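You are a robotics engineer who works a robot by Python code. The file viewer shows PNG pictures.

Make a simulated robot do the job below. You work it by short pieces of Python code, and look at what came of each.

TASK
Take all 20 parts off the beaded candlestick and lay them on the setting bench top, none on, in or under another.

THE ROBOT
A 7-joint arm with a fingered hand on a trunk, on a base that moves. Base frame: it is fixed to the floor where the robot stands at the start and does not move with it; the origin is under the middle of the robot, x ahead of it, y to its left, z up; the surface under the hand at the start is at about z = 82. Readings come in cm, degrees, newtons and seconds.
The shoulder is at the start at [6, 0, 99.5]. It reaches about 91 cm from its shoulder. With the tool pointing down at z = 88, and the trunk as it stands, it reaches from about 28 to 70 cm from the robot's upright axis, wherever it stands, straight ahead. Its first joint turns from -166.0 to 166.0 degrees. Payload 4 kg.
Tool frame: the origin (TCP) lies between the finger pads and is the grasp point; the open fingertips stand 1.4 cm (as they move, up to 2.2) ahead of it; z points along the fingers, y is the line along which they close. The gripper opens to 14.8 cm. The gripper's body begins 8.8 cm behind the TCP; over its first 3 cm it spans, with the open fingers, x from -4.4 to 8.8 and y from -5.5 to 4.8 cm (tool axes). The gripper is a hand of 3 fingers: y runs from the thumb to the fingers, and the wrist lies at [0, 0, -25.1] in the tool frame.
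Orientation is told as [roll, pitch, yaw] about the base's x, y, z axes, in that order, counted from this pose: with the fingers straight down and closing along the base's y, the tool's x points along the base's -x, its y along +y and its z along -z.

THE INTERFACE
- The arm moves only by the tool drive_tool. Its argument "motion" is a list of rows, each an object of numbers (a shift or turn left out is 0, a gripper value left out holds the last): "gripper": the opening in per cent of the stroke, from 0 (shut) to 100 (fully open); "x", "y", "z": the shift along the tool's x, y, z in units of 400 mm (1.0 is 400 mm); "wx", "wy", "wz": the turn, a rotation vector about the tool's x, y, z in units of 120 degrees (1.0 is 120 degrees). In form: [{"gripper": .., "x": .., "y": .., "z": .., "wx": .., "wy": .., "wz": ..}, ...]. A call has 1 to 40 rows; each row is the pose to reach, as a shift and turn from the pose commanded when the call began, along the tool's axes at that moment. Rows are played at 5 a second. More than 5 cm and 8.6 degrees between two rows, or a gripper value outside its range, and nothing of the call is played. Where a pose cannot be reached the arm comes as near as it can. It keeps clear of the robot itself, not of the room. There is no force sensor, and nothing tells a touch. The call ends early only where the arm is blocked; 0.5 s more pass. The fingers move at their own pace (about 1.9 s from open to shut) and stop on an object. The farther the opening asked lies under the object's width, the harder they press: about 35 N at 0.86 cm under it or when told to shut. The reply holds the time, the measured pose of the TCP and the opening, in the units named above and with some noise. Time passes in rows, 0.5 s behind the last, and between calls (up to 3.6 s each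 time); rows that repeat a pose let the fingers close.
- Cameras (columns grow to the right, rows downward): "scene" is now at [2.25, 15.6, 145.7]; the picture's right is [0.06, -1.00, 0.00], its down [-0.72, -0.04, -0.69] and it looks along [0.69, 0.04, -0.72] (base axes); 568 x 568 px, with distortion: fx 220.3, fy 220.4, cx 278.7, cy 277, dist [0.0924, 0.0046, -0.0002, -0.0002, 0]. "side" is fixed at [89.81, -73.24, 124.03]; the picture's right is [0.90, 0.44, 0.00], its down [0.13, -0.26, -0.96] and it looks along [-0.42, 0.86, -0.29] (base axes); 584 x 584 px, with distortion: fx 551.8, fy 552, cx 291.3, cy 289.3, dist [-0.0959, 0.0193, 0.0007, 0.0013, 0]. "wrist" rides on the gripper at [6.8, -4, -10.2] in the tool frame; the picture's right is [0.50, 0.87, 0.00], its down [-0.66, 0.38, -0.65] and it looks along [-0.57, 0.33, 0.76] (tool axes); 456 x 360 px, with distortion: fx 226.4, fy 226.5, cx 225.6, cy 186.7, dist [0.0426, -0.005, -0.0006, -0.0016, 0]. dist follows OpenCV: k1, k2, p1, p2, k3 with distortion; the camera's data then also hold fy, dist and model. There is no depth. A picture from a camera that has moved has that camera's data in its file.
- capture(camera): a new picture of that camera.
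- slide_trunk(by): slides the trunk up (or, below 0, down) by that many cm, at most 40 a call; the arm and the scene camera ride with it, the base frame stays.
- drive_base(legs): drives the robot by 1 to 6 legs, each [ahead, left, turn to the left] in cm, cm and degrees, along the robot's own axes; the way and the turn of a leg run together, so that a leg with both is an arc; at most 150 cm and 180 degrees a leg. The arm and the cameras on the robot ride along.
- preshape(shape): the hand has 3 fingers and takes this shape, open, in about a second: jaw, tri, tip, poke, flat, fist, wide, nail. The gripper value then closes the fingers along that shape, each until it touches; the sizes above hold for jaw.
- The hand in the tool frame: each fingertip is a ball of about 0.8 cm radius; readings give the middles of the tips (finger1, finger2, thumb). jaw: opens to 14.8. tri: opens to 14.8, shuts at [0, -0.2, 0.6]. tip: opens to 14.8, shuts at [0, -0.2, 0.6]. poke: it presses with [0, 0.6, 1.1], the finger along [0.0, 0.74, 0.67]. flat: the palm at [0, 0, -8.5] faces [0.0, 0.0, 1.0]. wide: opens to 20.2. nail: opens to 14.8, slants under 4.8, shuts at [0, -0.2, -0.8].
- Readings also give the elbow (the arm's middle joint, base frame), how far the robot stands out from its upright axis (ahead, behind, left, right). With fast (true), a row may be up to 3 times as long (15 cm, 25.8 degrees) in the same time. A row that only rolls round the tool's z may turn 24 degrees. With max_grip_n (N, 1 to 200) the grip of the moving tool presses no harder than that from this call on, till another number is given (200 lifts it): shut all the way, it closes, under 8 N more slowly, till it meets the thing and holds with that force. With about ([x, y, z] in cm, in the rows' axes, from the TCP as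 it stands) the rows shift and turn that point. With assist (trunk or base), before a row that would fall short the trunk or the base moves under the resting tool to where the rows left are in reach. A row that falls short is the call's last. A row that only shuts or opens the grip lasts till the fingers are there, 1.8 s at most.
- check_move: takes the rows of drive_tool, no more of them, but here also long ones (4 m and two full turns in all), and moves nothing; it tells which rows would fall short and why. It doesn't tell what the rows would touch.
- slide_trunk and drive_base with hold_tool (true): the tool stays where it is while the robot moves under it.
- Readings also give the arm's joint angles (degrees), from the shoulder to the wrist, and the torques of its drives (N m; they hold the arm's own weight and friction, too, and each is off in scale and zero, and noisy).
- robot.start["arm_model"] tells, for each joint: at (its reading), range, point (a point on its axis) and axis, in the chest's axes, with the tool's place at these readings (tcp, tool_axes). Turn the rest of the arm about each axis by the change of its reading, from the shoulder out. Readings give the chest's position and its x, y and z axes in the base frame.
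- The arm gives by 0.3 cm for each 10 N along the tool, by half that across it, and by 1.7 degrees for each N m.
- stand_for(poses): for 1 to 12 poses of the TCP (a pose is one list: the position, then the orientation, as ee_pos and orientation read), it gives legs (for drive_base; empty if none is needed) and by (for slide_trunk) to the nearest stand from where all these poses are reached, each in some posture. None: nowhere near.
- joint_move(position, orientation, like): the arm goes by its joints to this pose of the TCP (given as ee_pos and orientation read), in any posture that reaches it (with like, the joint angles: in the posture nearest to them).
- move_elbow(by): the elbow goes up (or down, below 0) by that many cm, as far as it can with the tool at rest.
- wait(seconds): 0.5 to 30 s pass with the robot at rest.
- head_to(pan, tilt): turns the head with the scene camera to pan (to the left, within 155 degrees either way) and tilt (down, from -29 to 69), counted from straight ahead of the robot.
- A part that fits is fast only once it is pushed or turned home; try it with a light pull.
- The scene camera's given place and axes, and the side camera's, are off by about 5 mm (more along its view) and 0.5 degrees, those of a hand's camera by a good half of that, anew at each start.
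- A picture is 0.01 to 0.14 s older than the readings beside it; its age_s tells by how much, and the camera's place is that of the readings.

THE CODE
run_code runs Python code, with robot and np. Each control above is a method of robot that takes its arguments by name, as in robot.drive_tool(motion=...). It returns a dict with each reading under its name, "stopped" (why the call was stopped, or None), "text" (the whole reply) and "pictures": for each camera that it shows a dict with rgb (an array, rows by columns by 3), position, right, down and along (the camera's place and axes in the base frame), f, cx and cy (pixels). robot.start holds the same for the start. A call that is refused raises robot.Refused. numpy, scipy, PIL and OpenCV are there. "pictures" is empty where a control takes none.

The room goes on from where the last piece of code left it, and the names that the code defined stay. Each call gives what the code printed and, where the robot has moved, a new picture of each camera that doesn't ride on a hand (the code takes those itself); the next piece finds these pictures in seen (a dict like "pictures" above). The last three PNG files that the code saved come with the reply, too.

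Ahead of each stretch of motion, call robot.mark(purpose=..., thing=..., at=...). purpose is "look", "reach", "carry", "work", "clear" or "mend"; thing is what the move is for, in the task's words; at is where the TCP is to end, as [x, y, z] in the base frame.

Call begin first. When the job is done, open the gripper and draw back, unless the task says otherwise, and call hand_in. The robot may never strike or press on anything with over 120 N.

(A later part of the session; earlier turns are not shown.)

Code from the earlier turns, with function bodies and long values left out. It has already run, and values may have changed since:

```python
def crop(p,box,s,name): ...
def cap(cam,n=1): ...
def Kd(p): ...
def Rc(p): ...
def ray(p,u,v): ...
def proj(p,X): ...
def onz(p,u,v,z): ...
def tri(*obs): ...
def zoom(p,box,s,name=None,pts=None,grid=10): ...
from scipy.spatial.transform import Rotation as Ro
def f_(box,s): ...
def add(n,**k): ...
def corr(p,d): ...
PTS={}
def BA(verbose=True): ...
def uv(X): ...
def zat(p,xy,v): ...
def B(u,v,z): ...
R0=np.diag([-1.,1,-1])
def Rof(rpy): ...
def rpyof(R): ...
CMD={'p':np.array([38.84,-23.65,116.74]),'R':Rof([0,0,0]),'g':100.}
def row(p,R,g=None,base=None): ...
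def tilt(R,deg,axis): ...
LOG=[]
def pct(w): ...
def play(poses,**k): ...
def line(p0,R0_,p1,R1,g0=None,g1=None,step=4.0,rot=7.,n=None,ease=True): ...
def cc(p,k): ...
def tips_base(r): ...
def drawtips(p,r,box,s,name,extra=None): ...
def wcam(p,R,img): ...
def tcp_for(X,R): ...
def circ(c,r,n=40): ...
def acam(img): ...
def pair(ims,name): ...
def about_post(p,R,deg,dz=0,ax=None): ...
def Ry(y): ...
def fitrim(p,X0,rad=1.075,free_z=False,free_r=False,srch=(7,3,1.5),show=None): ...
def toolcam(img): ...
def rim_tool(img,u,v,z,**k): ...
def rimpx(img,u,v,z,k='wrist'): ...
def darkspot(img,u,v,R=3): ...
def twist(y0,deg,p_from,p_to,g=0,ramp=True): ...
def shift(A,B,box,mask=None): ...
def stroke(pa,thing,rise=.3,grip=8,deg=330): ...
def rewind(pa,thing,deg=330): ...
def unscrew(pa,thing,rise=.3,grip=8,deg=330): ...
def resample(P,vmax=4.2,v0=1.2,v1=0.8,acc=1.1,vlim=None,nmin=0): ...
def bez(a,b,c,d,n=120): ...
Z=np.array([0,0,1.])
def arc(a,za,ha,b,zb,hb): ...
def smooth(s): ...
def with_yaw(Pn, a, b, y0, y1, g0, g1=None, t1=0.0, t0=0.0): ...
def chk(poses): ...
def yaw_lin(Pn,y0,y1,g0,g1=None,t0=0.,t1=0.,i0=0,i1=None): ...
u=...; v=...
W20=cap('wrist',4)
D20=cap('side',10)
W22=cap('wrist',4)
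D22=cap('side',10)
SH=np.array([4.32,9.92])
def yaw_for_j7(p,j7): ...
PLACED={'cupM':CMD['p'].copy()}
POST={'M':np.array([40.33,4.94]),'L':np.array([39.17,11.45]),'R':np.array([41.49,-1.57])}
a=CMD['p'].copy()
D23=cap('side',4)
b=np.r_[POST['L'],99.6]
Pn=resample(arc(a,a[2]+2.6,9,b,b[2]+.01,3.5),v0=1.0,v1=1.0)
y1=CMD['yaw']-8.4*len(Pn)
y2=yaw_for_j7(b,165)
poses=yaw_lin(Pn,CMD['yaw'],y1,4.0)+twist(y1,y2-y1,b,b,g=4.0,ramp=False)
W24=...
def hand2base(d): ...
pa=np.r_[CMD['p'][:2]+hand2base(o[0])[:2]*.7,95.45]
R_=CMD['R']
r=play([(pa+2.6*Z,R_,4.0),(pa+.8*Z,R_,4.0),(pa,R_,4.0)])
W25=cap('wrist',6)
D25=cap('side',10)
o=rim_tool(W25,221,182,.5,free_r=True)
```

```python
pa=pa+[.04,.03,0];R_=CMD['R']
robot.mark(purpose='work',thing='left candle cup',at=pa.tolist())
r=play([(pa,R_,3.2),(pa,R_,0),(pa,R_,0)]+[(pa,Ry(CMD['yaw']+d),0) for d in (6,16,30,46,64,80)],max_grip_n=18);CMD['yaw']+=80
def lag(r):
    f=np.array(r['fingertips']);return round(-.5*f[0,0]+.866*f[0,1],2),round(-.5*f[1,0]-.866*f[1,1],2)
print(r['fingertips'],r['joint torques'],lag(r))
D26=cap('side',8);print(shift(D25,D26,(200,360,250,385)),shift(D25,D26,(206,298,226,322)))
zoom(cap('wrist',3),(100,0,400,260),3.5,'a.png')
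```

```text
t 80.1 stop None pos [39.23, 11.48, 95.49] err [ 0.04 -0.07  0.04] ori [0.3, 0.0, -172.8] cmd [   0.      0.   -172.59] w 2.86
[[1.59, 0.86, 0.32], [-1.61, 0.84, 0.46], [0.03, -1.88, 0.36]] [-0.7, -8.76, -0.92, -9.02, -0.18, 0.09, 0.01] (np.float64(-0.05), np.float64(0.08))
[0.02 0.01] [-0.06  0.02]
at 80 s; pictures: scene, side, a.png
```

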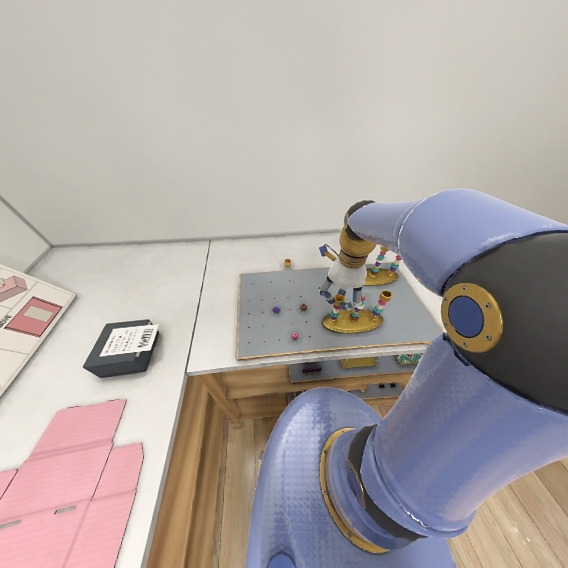

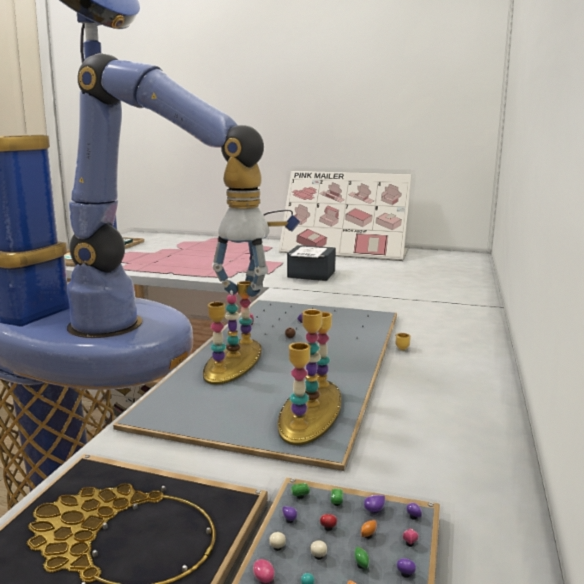

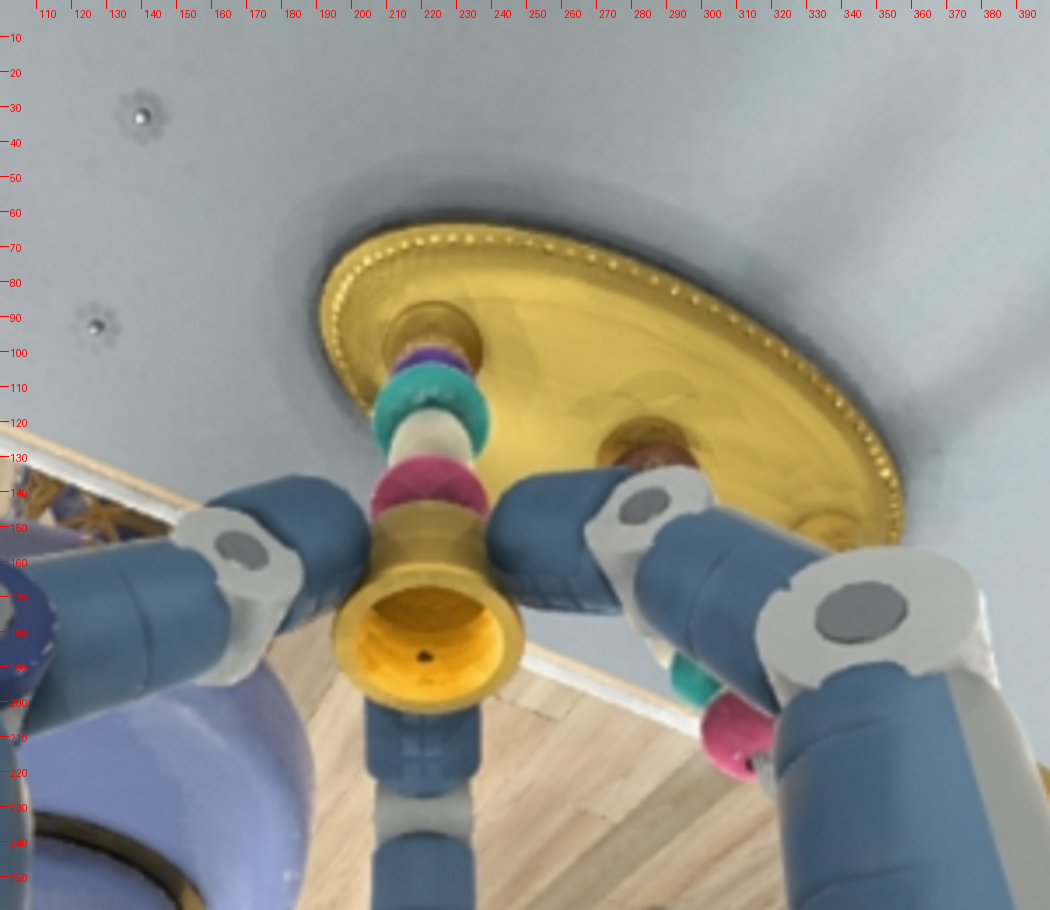

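```python
def unscrew_rest(pa,thing,first,nmax=4,rise=.22):
    robot.mark(purpose='work',thing=thing,at=(pa+[0,0,rise]).tolist())
    r=play(twist(CMD['yaw'],first,pa,pa+[0,0,rise]),max_grip_n=8);CMD['yaw']+=first
    for k in range(nmax+1):
        tq=r['joint torques'];Dn=cap('side',6)
        print('stroke',k+1,'load',round(tq[1]+tq[3],2),'J1,J5',tq[0],tq[4],'lag',lag(r),'foot',shift(Dref,Dn,(200,360,250,385)))
        if tq[1]+tq[3]>-18 or k==nmax or np.abs(shift(Dref,Dn,(200,360,250,385))).max()>.5: break
        pa=pa+[0,0,.047];rewind(pa,thing);r=unscrew(pa,thing,rise=rise)
    return pa,r,Dn
Dref=D25
pa,r,Dn=unscrew_rest(pa,'left candle cup',250)
pair([zoom(D25,(195,255,285,390),7),zoom(Dn,(195,255,285,390),7)],'a.png')
Wn=cap('wrist',4);pair([zoom(W25,(150,60,300,250),4),zoom(Wn,(150,60,300,250),4)],'b.png')
```

```text
t 83.1 stop None pos [39.2, 11.53, 95.58] err [ 0.01 -0.02 -0.09] ori [-0.2, 0.1, 77.5] cmd [ 0.    0.   77.41] w 2.86
stroke 1 load -20.03 J1,J5 -0.68 0.08 lag (np.float64(-0.05), np.float64(0.04)) foot [0.05 0.01]
t 87.9 stop None pos [39.08, 11.57, 95.68] err [-0.11  0.02  0.18] ori [0.1, -0.1, 107.1] cmd [  0.     0.   107.41] w 4.07
t 92.8 stop None pos [39.14, 11.51, 95.7] err [-0.05 -0.04 -0.02] ori [0.2, 0.0, 77.6] cmd [ 0.    0.   77.41] w 2.91
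[[1.73, 0.98, 0.46], [-1.58, 1.0, 0.38], [0.03, -2.05, 0.58]] [0.17, -9.39, -1.42, -10.77, -0.68, 0.05, 0.06]
stroke 2 load -20.16 J1,J5 0.17 -0.68 lag (np.float64(-0.02), np.float64(-0.08)) foot [ 0.05 -0.  ]
t 97.6 stop None pos [39.28, 11.53, 95.66] err [ 0.09 -0.02  0.12] ori [-0.2, 0.0, 107.2] cmd [  0.     0.   107.41] w 3.88
t 102.9 stop None pos [39.23, 11.57, 95.74] err [ 0.04  0.02 -0.02] ori [0.0, 0.2, 77.6] cmd [ 0.    0.   77.41] w 2.58
[[1.91, 1.03, 0.55], [-1.66, 0.89, 0.53], [-0.03, -1.89, 0.51]] [-0.76, -8.76, -0.69, -8.85, -0.08, 0.32, 0.1]
stroke 3 load -17.61 J1,J5 -0.76 -0.08 lag (np.float64(-0.06), np.float64(0.06)) foot [ 0.06 -0.  ]
at 103 s; pictures: scene, side, a.png, b.png
```

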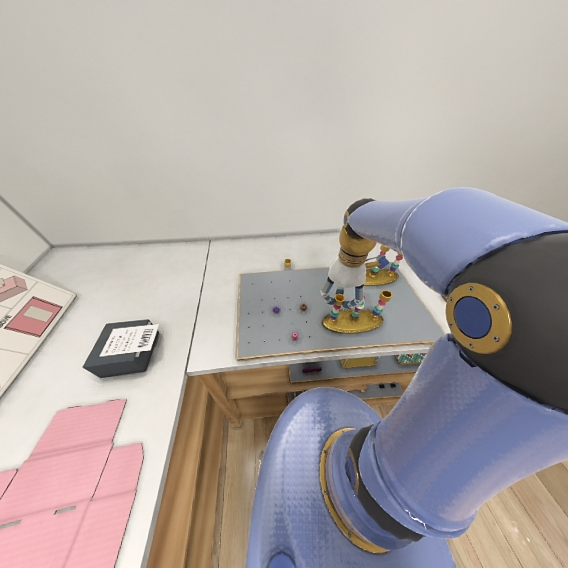

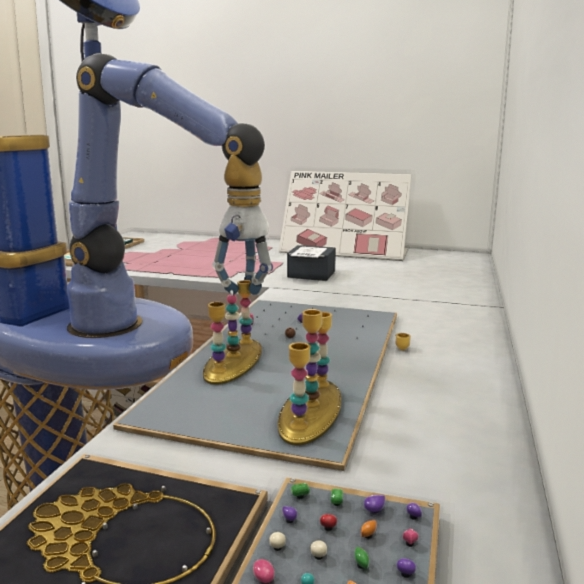

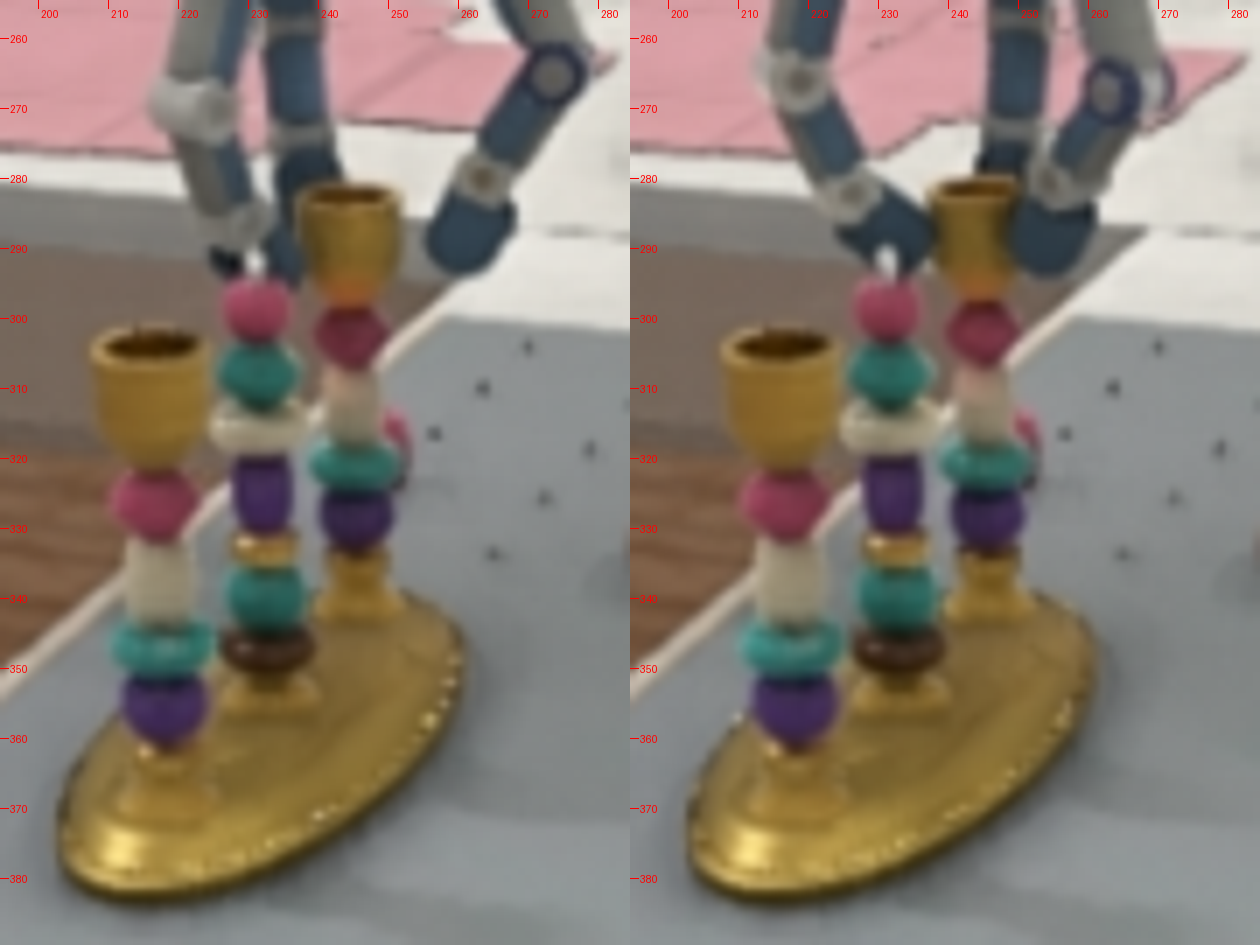

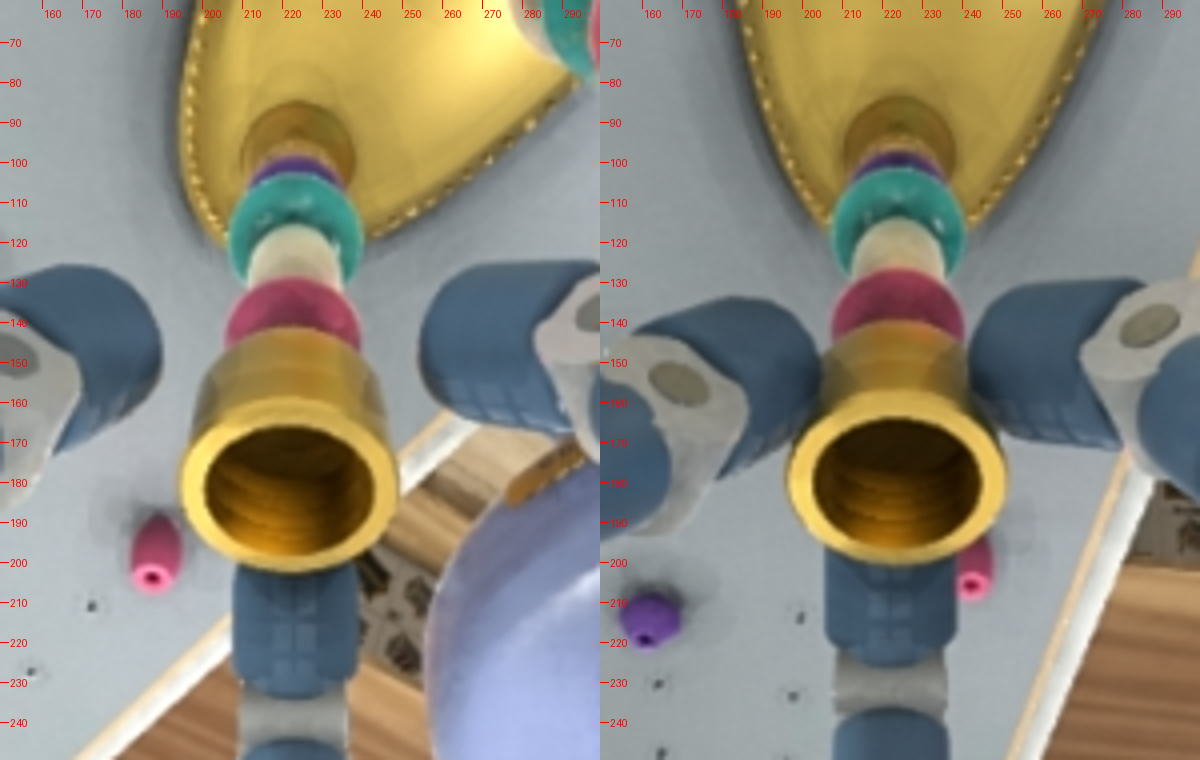

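```python
p=CMD['p'].copy();R_=CMD['R']
r=play([(p+.13*Z,R_,0),(p+.26*Z,R_,0)])
tq=r['joint torques'];Dm=cap('side',8);print(tq,tq[1]+tq[3],shift(Dn,Dm,(238,278,250,286)),shift(Dn,Dm,(238,300,250,340)),shift(Dn,Dm,(200,360,250,385)))
pair([zoom(Dn,(225,265,270,320),10),zoom(Dm,(225,265,270,320),10)],'a.png')
```

```text
t 103.9 stop None pos [39.21, 11.48, 95.8] err [ 0.02 -0.07 -0.22] ori [0.1, 0.2, 77.5] cmd [ 0.    0.   77.41] w 2.58
[-0.51, -9.89, -1.0, -10.06, -0.38, 0.21, 0.13] -19.950000000000003 [ 0.01 -0.04] [ 0.   -0.02] [-0.01 -0.  ]
at 104 s; pictures: scene, side, a.png
```

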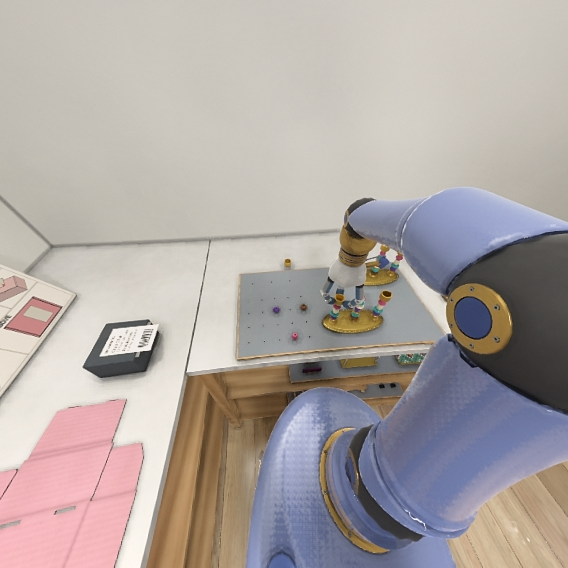

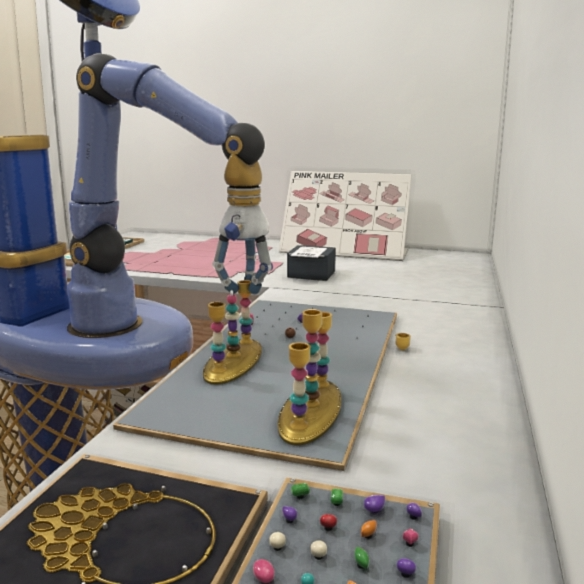

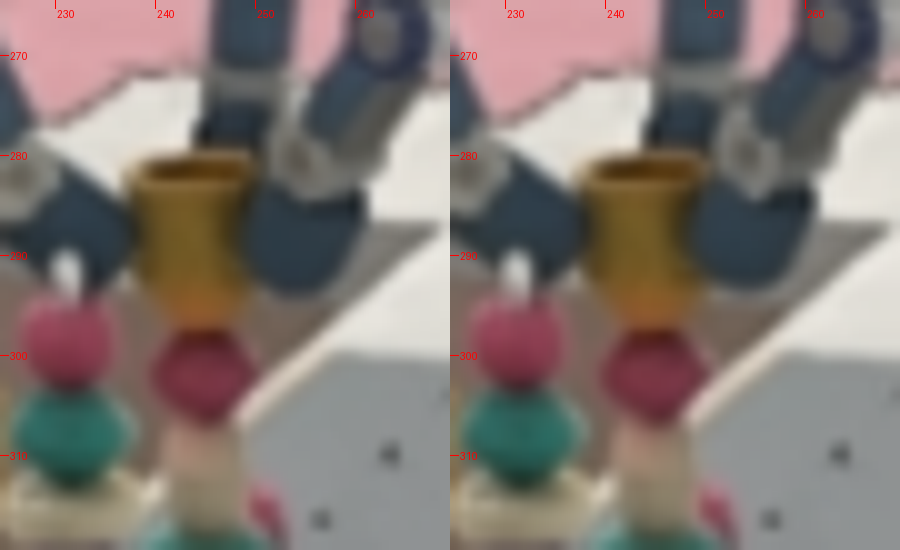

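```python
Dp=Dm
for k in range(3):
    pa=pa+[0,0,.05];rewind(pa,'left candle cup');r=unscrew(pa,'left candle cup',rise=.38)
    tq=r['joint torques'];Dn=cap('side',8);s=shift(Dp,Dn,(238,278,250,286));f=shift(Dref,Dn,(200,360,250,385))
    print('stroke',k+4,'load',round(tq[1]+tq[3],2),'lag',lag(r),'cup',s,'foot',f)
    if tq[1]+tq[3]>-18.3 or s[1]<-.8 or np.abs(f).max()>.5: break
    Dp=Dn
pair([zoom(Dm,(225,265,270,320),10),zoom(Dn,(225,265,270,320),10)],'a.png')
Wn=cap('wrist',4);pair([zoom(W25,(150,60,300,250),4),zoom(Wn,(150,60,300,250),4)],'b.png')
```

```text
t 108.0 stop None pos [39.23, 11.68, 95.79] err [0.04 0.13 0.2 ] ori [-0.1, 0.0, 107.4] cmd [  0.     0.   107.41] w 4.02
t 113.0 stop None pos [39.15, 11.48, 95.94] err [-0.04 -0.07 -0.03] ori [0.1, 0.1, 77.4] cmd [ 0.    0.   77.41] w 3.13
[[1.67, 0.97, 0.52], [-1.72, 1.03, 0.45], [0.04, -1.99, 0.37]] [-0.92, -9.44, -0.75, -10.27, -0.14, 0.08, 0.05]
stroke 4 load -19.71 lag (np.float64(0.01), np.float64(-0.03)) cup [-0.52 -0.19] foot [0.08 0.  ]
t 117.2 stop None pos [39.25, 11.55, 95.74] err [0.06 0.   0.1 ] ori [0.1, -0.4, 107.3] cmd [  0.     0.   107.41] w 4.0
t 122.5 stop None pos [39.17, 11.61, 96.29] err [-0.02  0.06  0.27] ori [0.0, -0.1, 77.6] cmd [ 0.    0.   77.41] w 2.43
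[[1.64, 1.07, 0.59], [-1.55, 0.94, 0.58], [-0.04, -2.0, 0.57]] [-0.5, -7.84, -1.01, -8.32, -0.1, 0.34, 0.12]
stroke 5 load -16.16 lag (np.float64(0.11), np.float64(-0.04)) cup [ 0.04 -2.45] foot [ 0.09 -0.01]
at 123 s; pictures: scene, side, a.png, b.png
```

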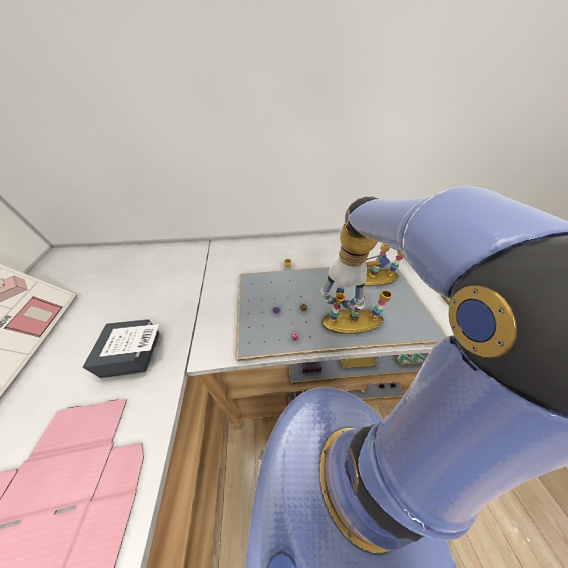

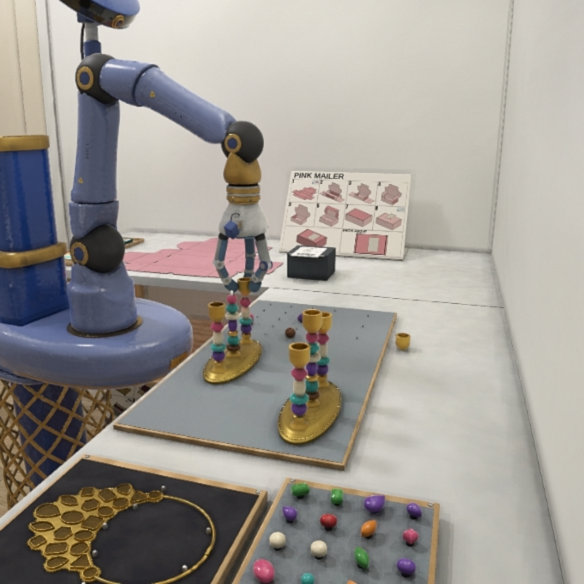

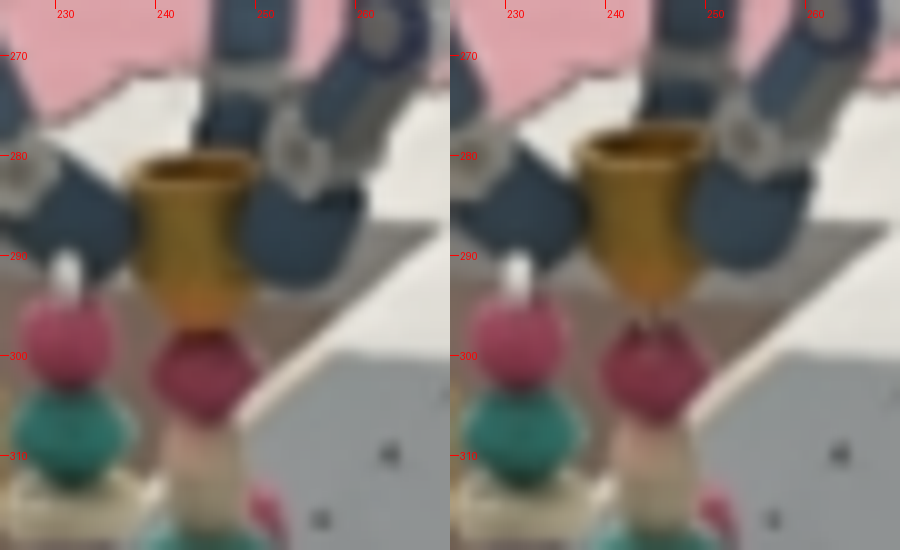

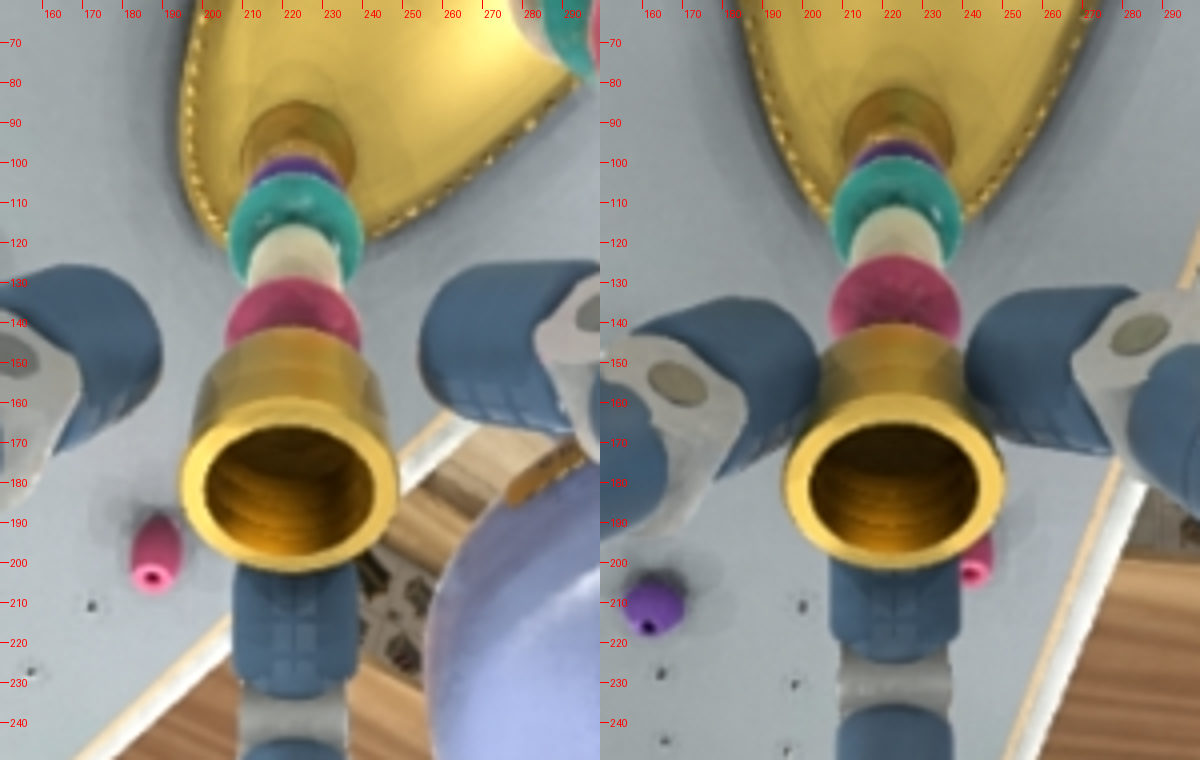

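```python
def carry(b,zclear,y1,thing,ha=4.5,hb=8,t1=0.,t0=0.,vrod=1.0,show=False):
    a=CMD['p'].copy();b=np.array(b,float)
    Pn=resample(arc(a,zclear,ha,b+.35*Z,b[2]+2.5,hb),v0=.5,v1=.55,vlim=lambda P:np.where((np.linalg.norm(P[:,:2]-a[:2],axis=1)<.01),vrod,9))
    Pn=np.r_[Pn,[b+.1*Z,b]]
    i0=int(np.sum((np.linalg.norm(Pn[:,:2]-a[:2],axis=1)<.02)));i1=len(Pn)-3
    dy=np.clip(y1-CMD['yaw'],-8.2*(i1-i0),8.2*(i1-i0))
    poses=yaw_lin(Pn,CMD['yaw'],CMD['yaw']+dy,0,t0=t0,t1=t1,i0=i0,i1=i1)
    if show: print(np.array([[*uv(p),p[2]] for p in Pn]))
    assert chk(poses)
    robot.mark(purpose='carry',thing=thing,at=b.tolist())
    r=play(poses);CMD['yaw']+=dy;print(r['fingertips'],r['joint torques']);return r
def sideat(D,X,h=30,s=10):
    u,v=proj(cc(D,'side'),X)[0].astype(int);return zoom(D,(u-h,v-h,u+h,v+h),s)
r=carry(B(69.0,9.0,84.27),CMD['p'][2]+2.2,-22,'left candle cup',show=True)
D27=cap('side',8);W27=cap('wrist',4)
pair([sideat(D27,CMD['p']),zoom(W27,(150,90,300,250),4)],'a.png')
print(shift(Wn,W27,(195,145,245,200)))
```

```text
[[40.56  4.92 96.87]
 [40.56  4.92 97.84]
 [40.81  4.95 98.86]
 [42.62  5.21 99.49]
 [45.58  5.64 99.4 ]
 [49.39  6.18 98.73]
 [53.26  6.74 97.68]
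 [57.05  7.28 96.36]
 [60.73  7.81 94.75]
 [64.23  8.32 92.78]
 [67.28  8.75 90.32]
 [68.87  8.98 87.72]
 [69.    9.   85.66]
 [69.    9.   84.62]
 [69.    9.   84.37]
 [69.    9.   84.27]]
16 rows every row is in reach | max step 4.05 turn 8.2
t 126.2 stop None pos [66.56, 20.27, 84.34] err [-0.01 -0.    0.07] ori [-0.1, 0.1, -12.9] cmd [  0.     0.   -12.79] w 2.4
[[1.64, 1.07, 0.59], [-1.55, 0.94, 0.58], [0.02, -2.02, 0.54]] [-0.69, -19.57, -1.28, -7.47, -0.14, 0.42, 0.05]
[-1.02 -0.24]
at 126 s; pictures: scene, side, a.png
```

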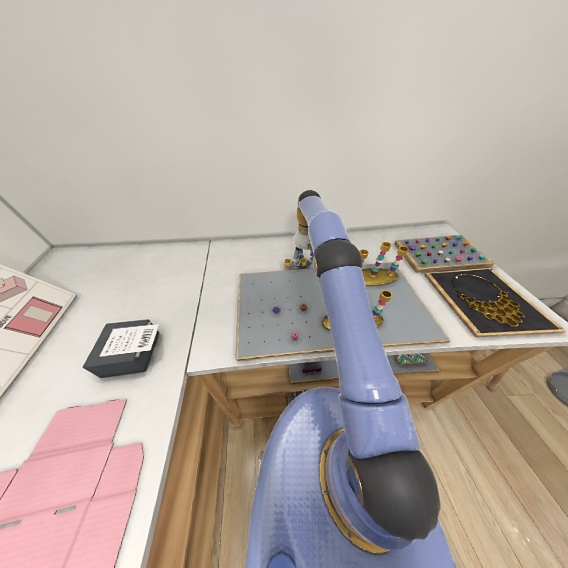

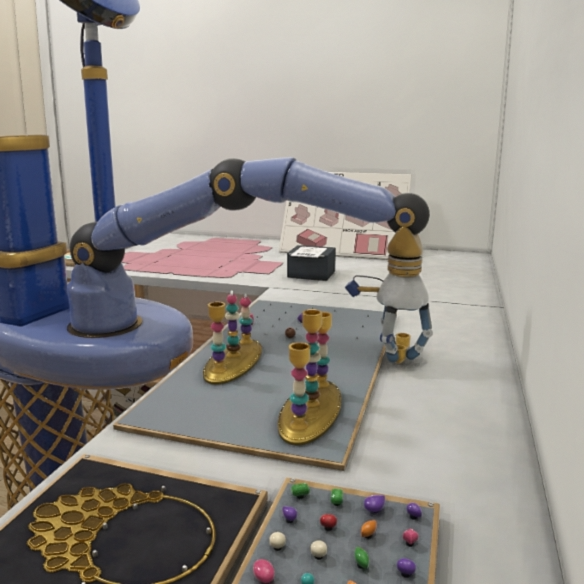

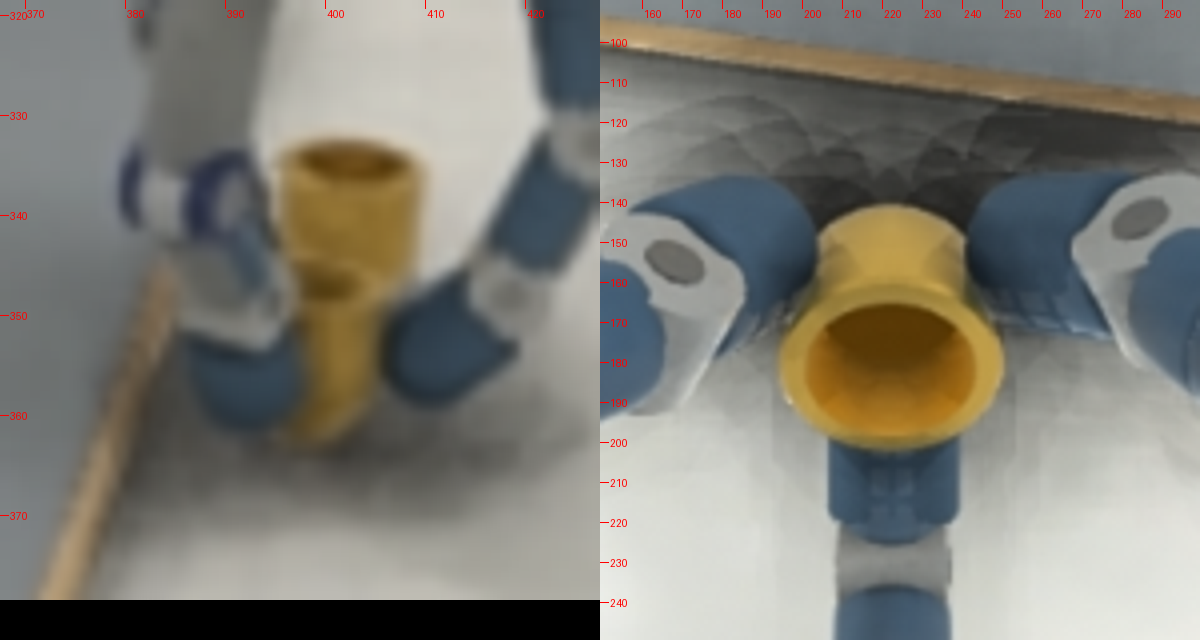

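```python
def hand_spheres(w):
    S=[]
    for a_ in (30,150,-90):
        e=np.array([np.cos(np.radians(a_)),np.sin(np.radians(a_)),0]);zz=np.array([0,0,1.])
        J=[(3.7*e-8.9*zz,1.2),((5.6+.4*(w-2.56))*e-4.0*zz,1.25),((3.9+.55*(w-2.56))*e-.7*zz,1.1),((w/2+.9)*e+.6*zz,.92)]
        for (p,ra),(q,rb) in zip(J,J[1:]):
            for t in np.linspace(0,1,5): S.append([*(p+(q-p)*t),ra+(rb-ra)*t])
    for a_ in np.linspace(0,2*np.pi,16,endpoint=False): S.append([3.6*np.cos(a_),3.6*np.sin(a_),-9.9,1.4])
    for x in (-1.5,0,1.5):
        for y in (-1.5,0,1.5): S.append([x,y,-10.5,2.0])
    S.append([7.3,-4.3,-10.9,2.2]);return np.array(S)
OBS={}  # name: (xy, z0, z1, radius)
for n in ['mcupL','mcupM','mcupR']: OBS[n]=(PTS[n][:2],83,PTS[n][2]-1.0,1.6)
for n,X in dict(sbrown=PTS['brown'],spurple=B(47.1,22.0,83.7),spink=B(36.8,17.3,83.8)).items(): OBS[n]=(X[:2],83,83.9,1.05)
OBS['M']=(POST['M'],84,95,1.2);OBS['L']=(POST['L'],84,92.6,1.2);OBS['R']=(POST['R'],84,95,1.5)
OBS['cupM']=(B(69,15.5,0)[:2],83,83.9,1.6);OBS['cupL']=(B(69,9,0)[:2],83,83.9,1.6)
def clearance(poses,w0,skip=(),top=4):
    out={};prev=(CMD['p'],CMD['R'],w0)
    for p,R,g in poses:
        g=prev[2] if (g is None or g==0) else g
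        for t in (.33,.66,1):
            pp=prev[0]+(p-prev[0])*t;RR=prev[1] if t<.5 else R;S=hand_spheres(prev[2]+(g-prev[2])*t);X=pp+S[:,:3]@RR.T
            for n,(xy,z0,z1,rad) in OBS.items():
                if n in skip: continue
                d=np.sqrt(((X[:,:2]-xy)**2).sum(1)+(X[:,2]-X[:,2].clip(z0,z1))**2)-rad-S[:,3];out[n]=min(out.get(n,99),d.min())
        prev=(p,R,g)
    o=sorted(out.items(),key=lambda k:k[1])[:top];print('clear',[(n,round(float(d),2)) for n,d in o]);return o[0][1]
PLACED['cupL']=CMD['p'].copy()
a=CMD['p'].copy();R_=CMD['R']
b=np.r_[POST['R']+[0,.06],99.6]
robot.mark(purpose='clear',thing='left candle cup',at=(a+3*Z).tolist())
r=play([(a,R_,4.0)])
Pn=resample(arc(a,a[2]+2.8,11,b,b[2]+.01,4),v0=1.0,v1=1.0)
y1=CMD['yaw']-8.4*(len(Pn)-2);y2=yaw_for_j7(b,165)
poses=yaw_lin(Pn,CMD['yaw'],y1,4.0,i0=2)+twist(y1,y2-y1,b,b,g=4.0,ramp=False)
if chk(poses) and clearance(poses,4.0,skip=['cupL'])>.3:
    robot.mark(purpose='reach',thing='right candle cup',at=[*POST['R'].tolist(),95.45])
    r=play(poses);CMD['yaw']=y2
    W24=cap('wrist',6);D24=cap('side',10)
    o=rim_tool(W24,223,143,95.96-99.65,free_r=True);print(o,hand2base(o[0]))
    if np.linalg.norm(o[0][:2])<.4 and o[2]<.2:
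        pa=np.r_[CMD['p'][:2]+hand2base(o[0])[:2]*.7,95.4];R_=CMD['R']
        r=play([(pa+2.6*Z,R_,4.0),(pa+.8*Z,R_,4.0),(pa,R_,4.0)]);print(r['joint angles'])
        W25=cap('wrist',6);D25=cap('side',10)
        o=rim_tool(W25,221,182,.5,free_r=True);print(o,hand2base(o[0]))
        zoom(W25,(100,0,400,260),3.5,'a.png');pair([zoom(D25,(175,255,285,390),6),sideat(D25,B(69,12,83.5))],'b.png')
```

```text
t 127.4 stop None pos [66.56, 20.27, 84.32] err [-0.01 -0.    0.05] ori [-0.1, 0.1, -12.9] cmd [  0.     0.   -12.79] w 3.91
21 rows would fall short: row 18, 19 (row 18: joint 6, 7 at its end (1 is at the shoulder); short by 0.2 cm and 24.0 degrees; another posture of the arm reaches the last pose; with assist the robot looks for a place from which the rows are in reach) | max step 3.93 turn 20.9
at 127 s; pictures: scene, side
```

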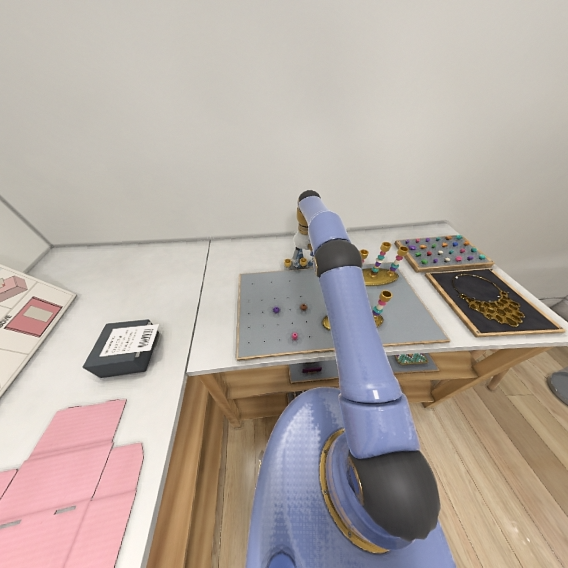

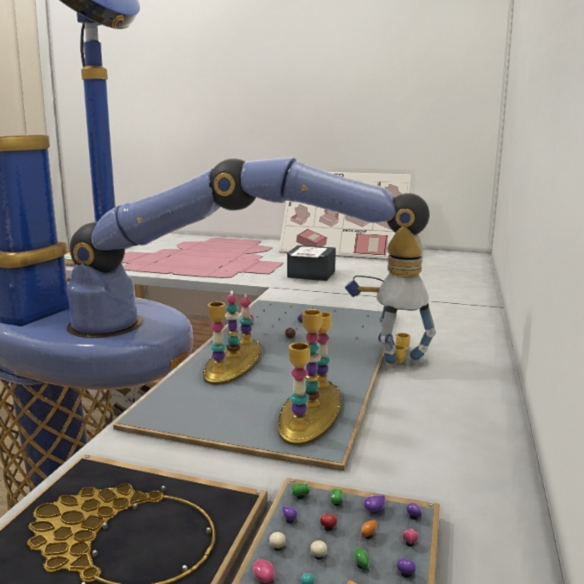

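```python
def rows_of(poses,grip=True):
    out=[];prev=np.zeros(3)
    for p,R,g in poses:
        r_=row(p,R,None if (g is None or not grip) else pct(g));w=np.array([r_['wx'],r_['wy'],r_['wz']]);n=np.linalg.norm(w)
        if n>1e-6:
            alt=w*(1-3./n)
            if np.linalg.norm(alt-prev)<np.linalg.norm(w-prev): w=alt
        r_['wx'],r_['wy'],r_['wz']=map(float,w);prev=w;out.append(r_)
    return out
print(robot.check_move(motion=rows_of(poses,False))['text'])
print(clearance(poses,4.0,skip=['cupL']))
```

```text
every row is in reach
fingertips at the last pose, as now bent (base frame): [[40.0, -3.9, 99.1], [40.2, 0.9, 99.1], [44.3, -1.6, 99.1]]
clear [('cupM', 1.59), ('R', 2.49), ('M', 3.2), ('mcupL', 4.52)]
1.5860563266240169
at 127 s; pictures: scene, side
```

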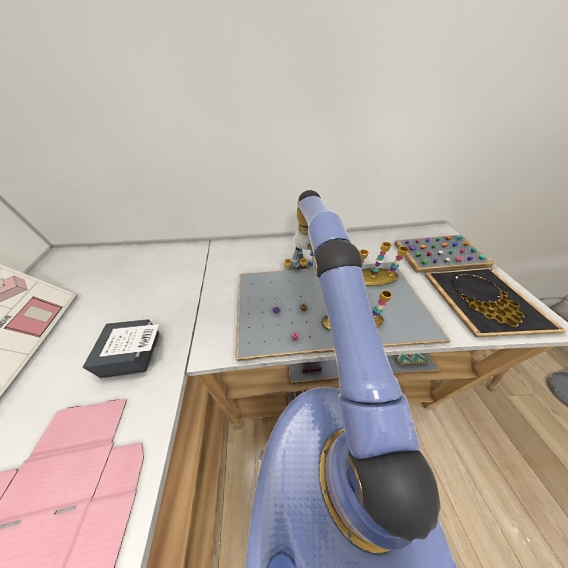

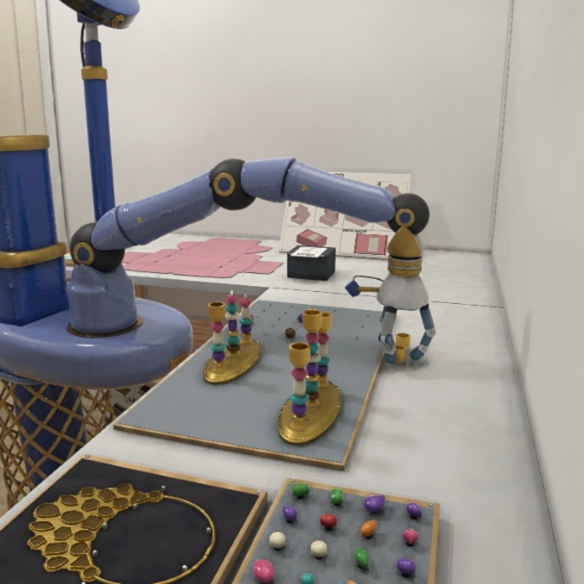

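```python
def play(poses,**k):
    r=robot.drive_tool(motion=rows_of(poses),**k)
    CMD['p']=np.array(poses[-1][0],float);CMD['R']=poses[-1][1]
    e=np.array(r['ee_pos'])-CMD['p'];LOG.append((CMD['p'].copy(),CMD['R'].copy(),r['ee_pos'],r['orientation'],r['gripper_width']))
    print('t',r['time_s'],'pos',r['ee_pos'],'err',e,'ori',r['orientation'],'w',r['gripper_width'])
    if r['stopped']: print(r['text']);raise RuntimeError('stopped')
    return r
def chk(poses):
    t=robot.check_move(motion=rows_of(poses,False))['text'].split('\n')[0]
    Ps=np.array([CMD['p']]+[p for p,_,_ in poses]);Rs=[CMD['R']]+[R for _,R,_ in poses]
    print(len(poses),'rows',t,'| max step',np.linalg.norm(np.diff(Ps,axis=0),axis=1).max().round(2),'turn',max(np.degrees(Ro.from_matrix(a.T@b).magnitude()) for a,b in zip(Rs,Rs[1:])).round(1))
    return t.startswith('every')
robot.mark(purpose='reach',thing='right candle cup',at=[*POST['R'].tolist(),95.45])
r=play(poses);CMD['yaw']=y2
W24=cap('wrist',6);D24=cap('side',10)
o=rim_tool(W24,223,143,95.96-99.65,free_r=True);print(o,hand2base(o[0]))
if np.linalg.norm(o[0][:2])<.4 and o[2]<.2:
    pa=np.r_[CMD['p'][:2]+hand2base(o[0])[:2]*.7,95.4];R_=CMD['R']
    r=play([(pa+2.6*Z,R_,4.0),(pa+.8*Z,R_,4.0),(pa,R_,4.0)]);print(r['joint angles'])
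    W25=cap('wrist',6);D25=cap('side',10)
    o=rim_tool(W25,221,182,.5,free_r=True);print(o,hand2base(o[0]))
    zoom(W25,(100,0,400,260),3.5,'a.png');pair([zoom(D25,(175,255,285,390),6),sideat(D25,B(69,12,83.5))],'b.png')
```

```text
t 132.1 pos [41.52, -1.55, 99.8] err [ 0.03 -0.04  0.2 ] ori [0.0, 0.0, 87.2] w 3.96
(array([ 0.06, -0.07, -3.69]), np.float64(1.075), 0.08) [0.07 0.06 0.  ]
t 133.0 pos [41.56, -1.45, 95.46] err [0.02 0.02 0.06] ori [0.1, -0.1, 87.6] w 3.96
[-23.0, 11.6, -45.0, 108.9, 9.3, 63.3, 156.7]
(array([0.07, 0.03, 0.5 ]), np.float64(1.091), 0.01) [-0.03  0.07  0.  ]
at 133 s; pictures: scene, side, a.png, b.png
```

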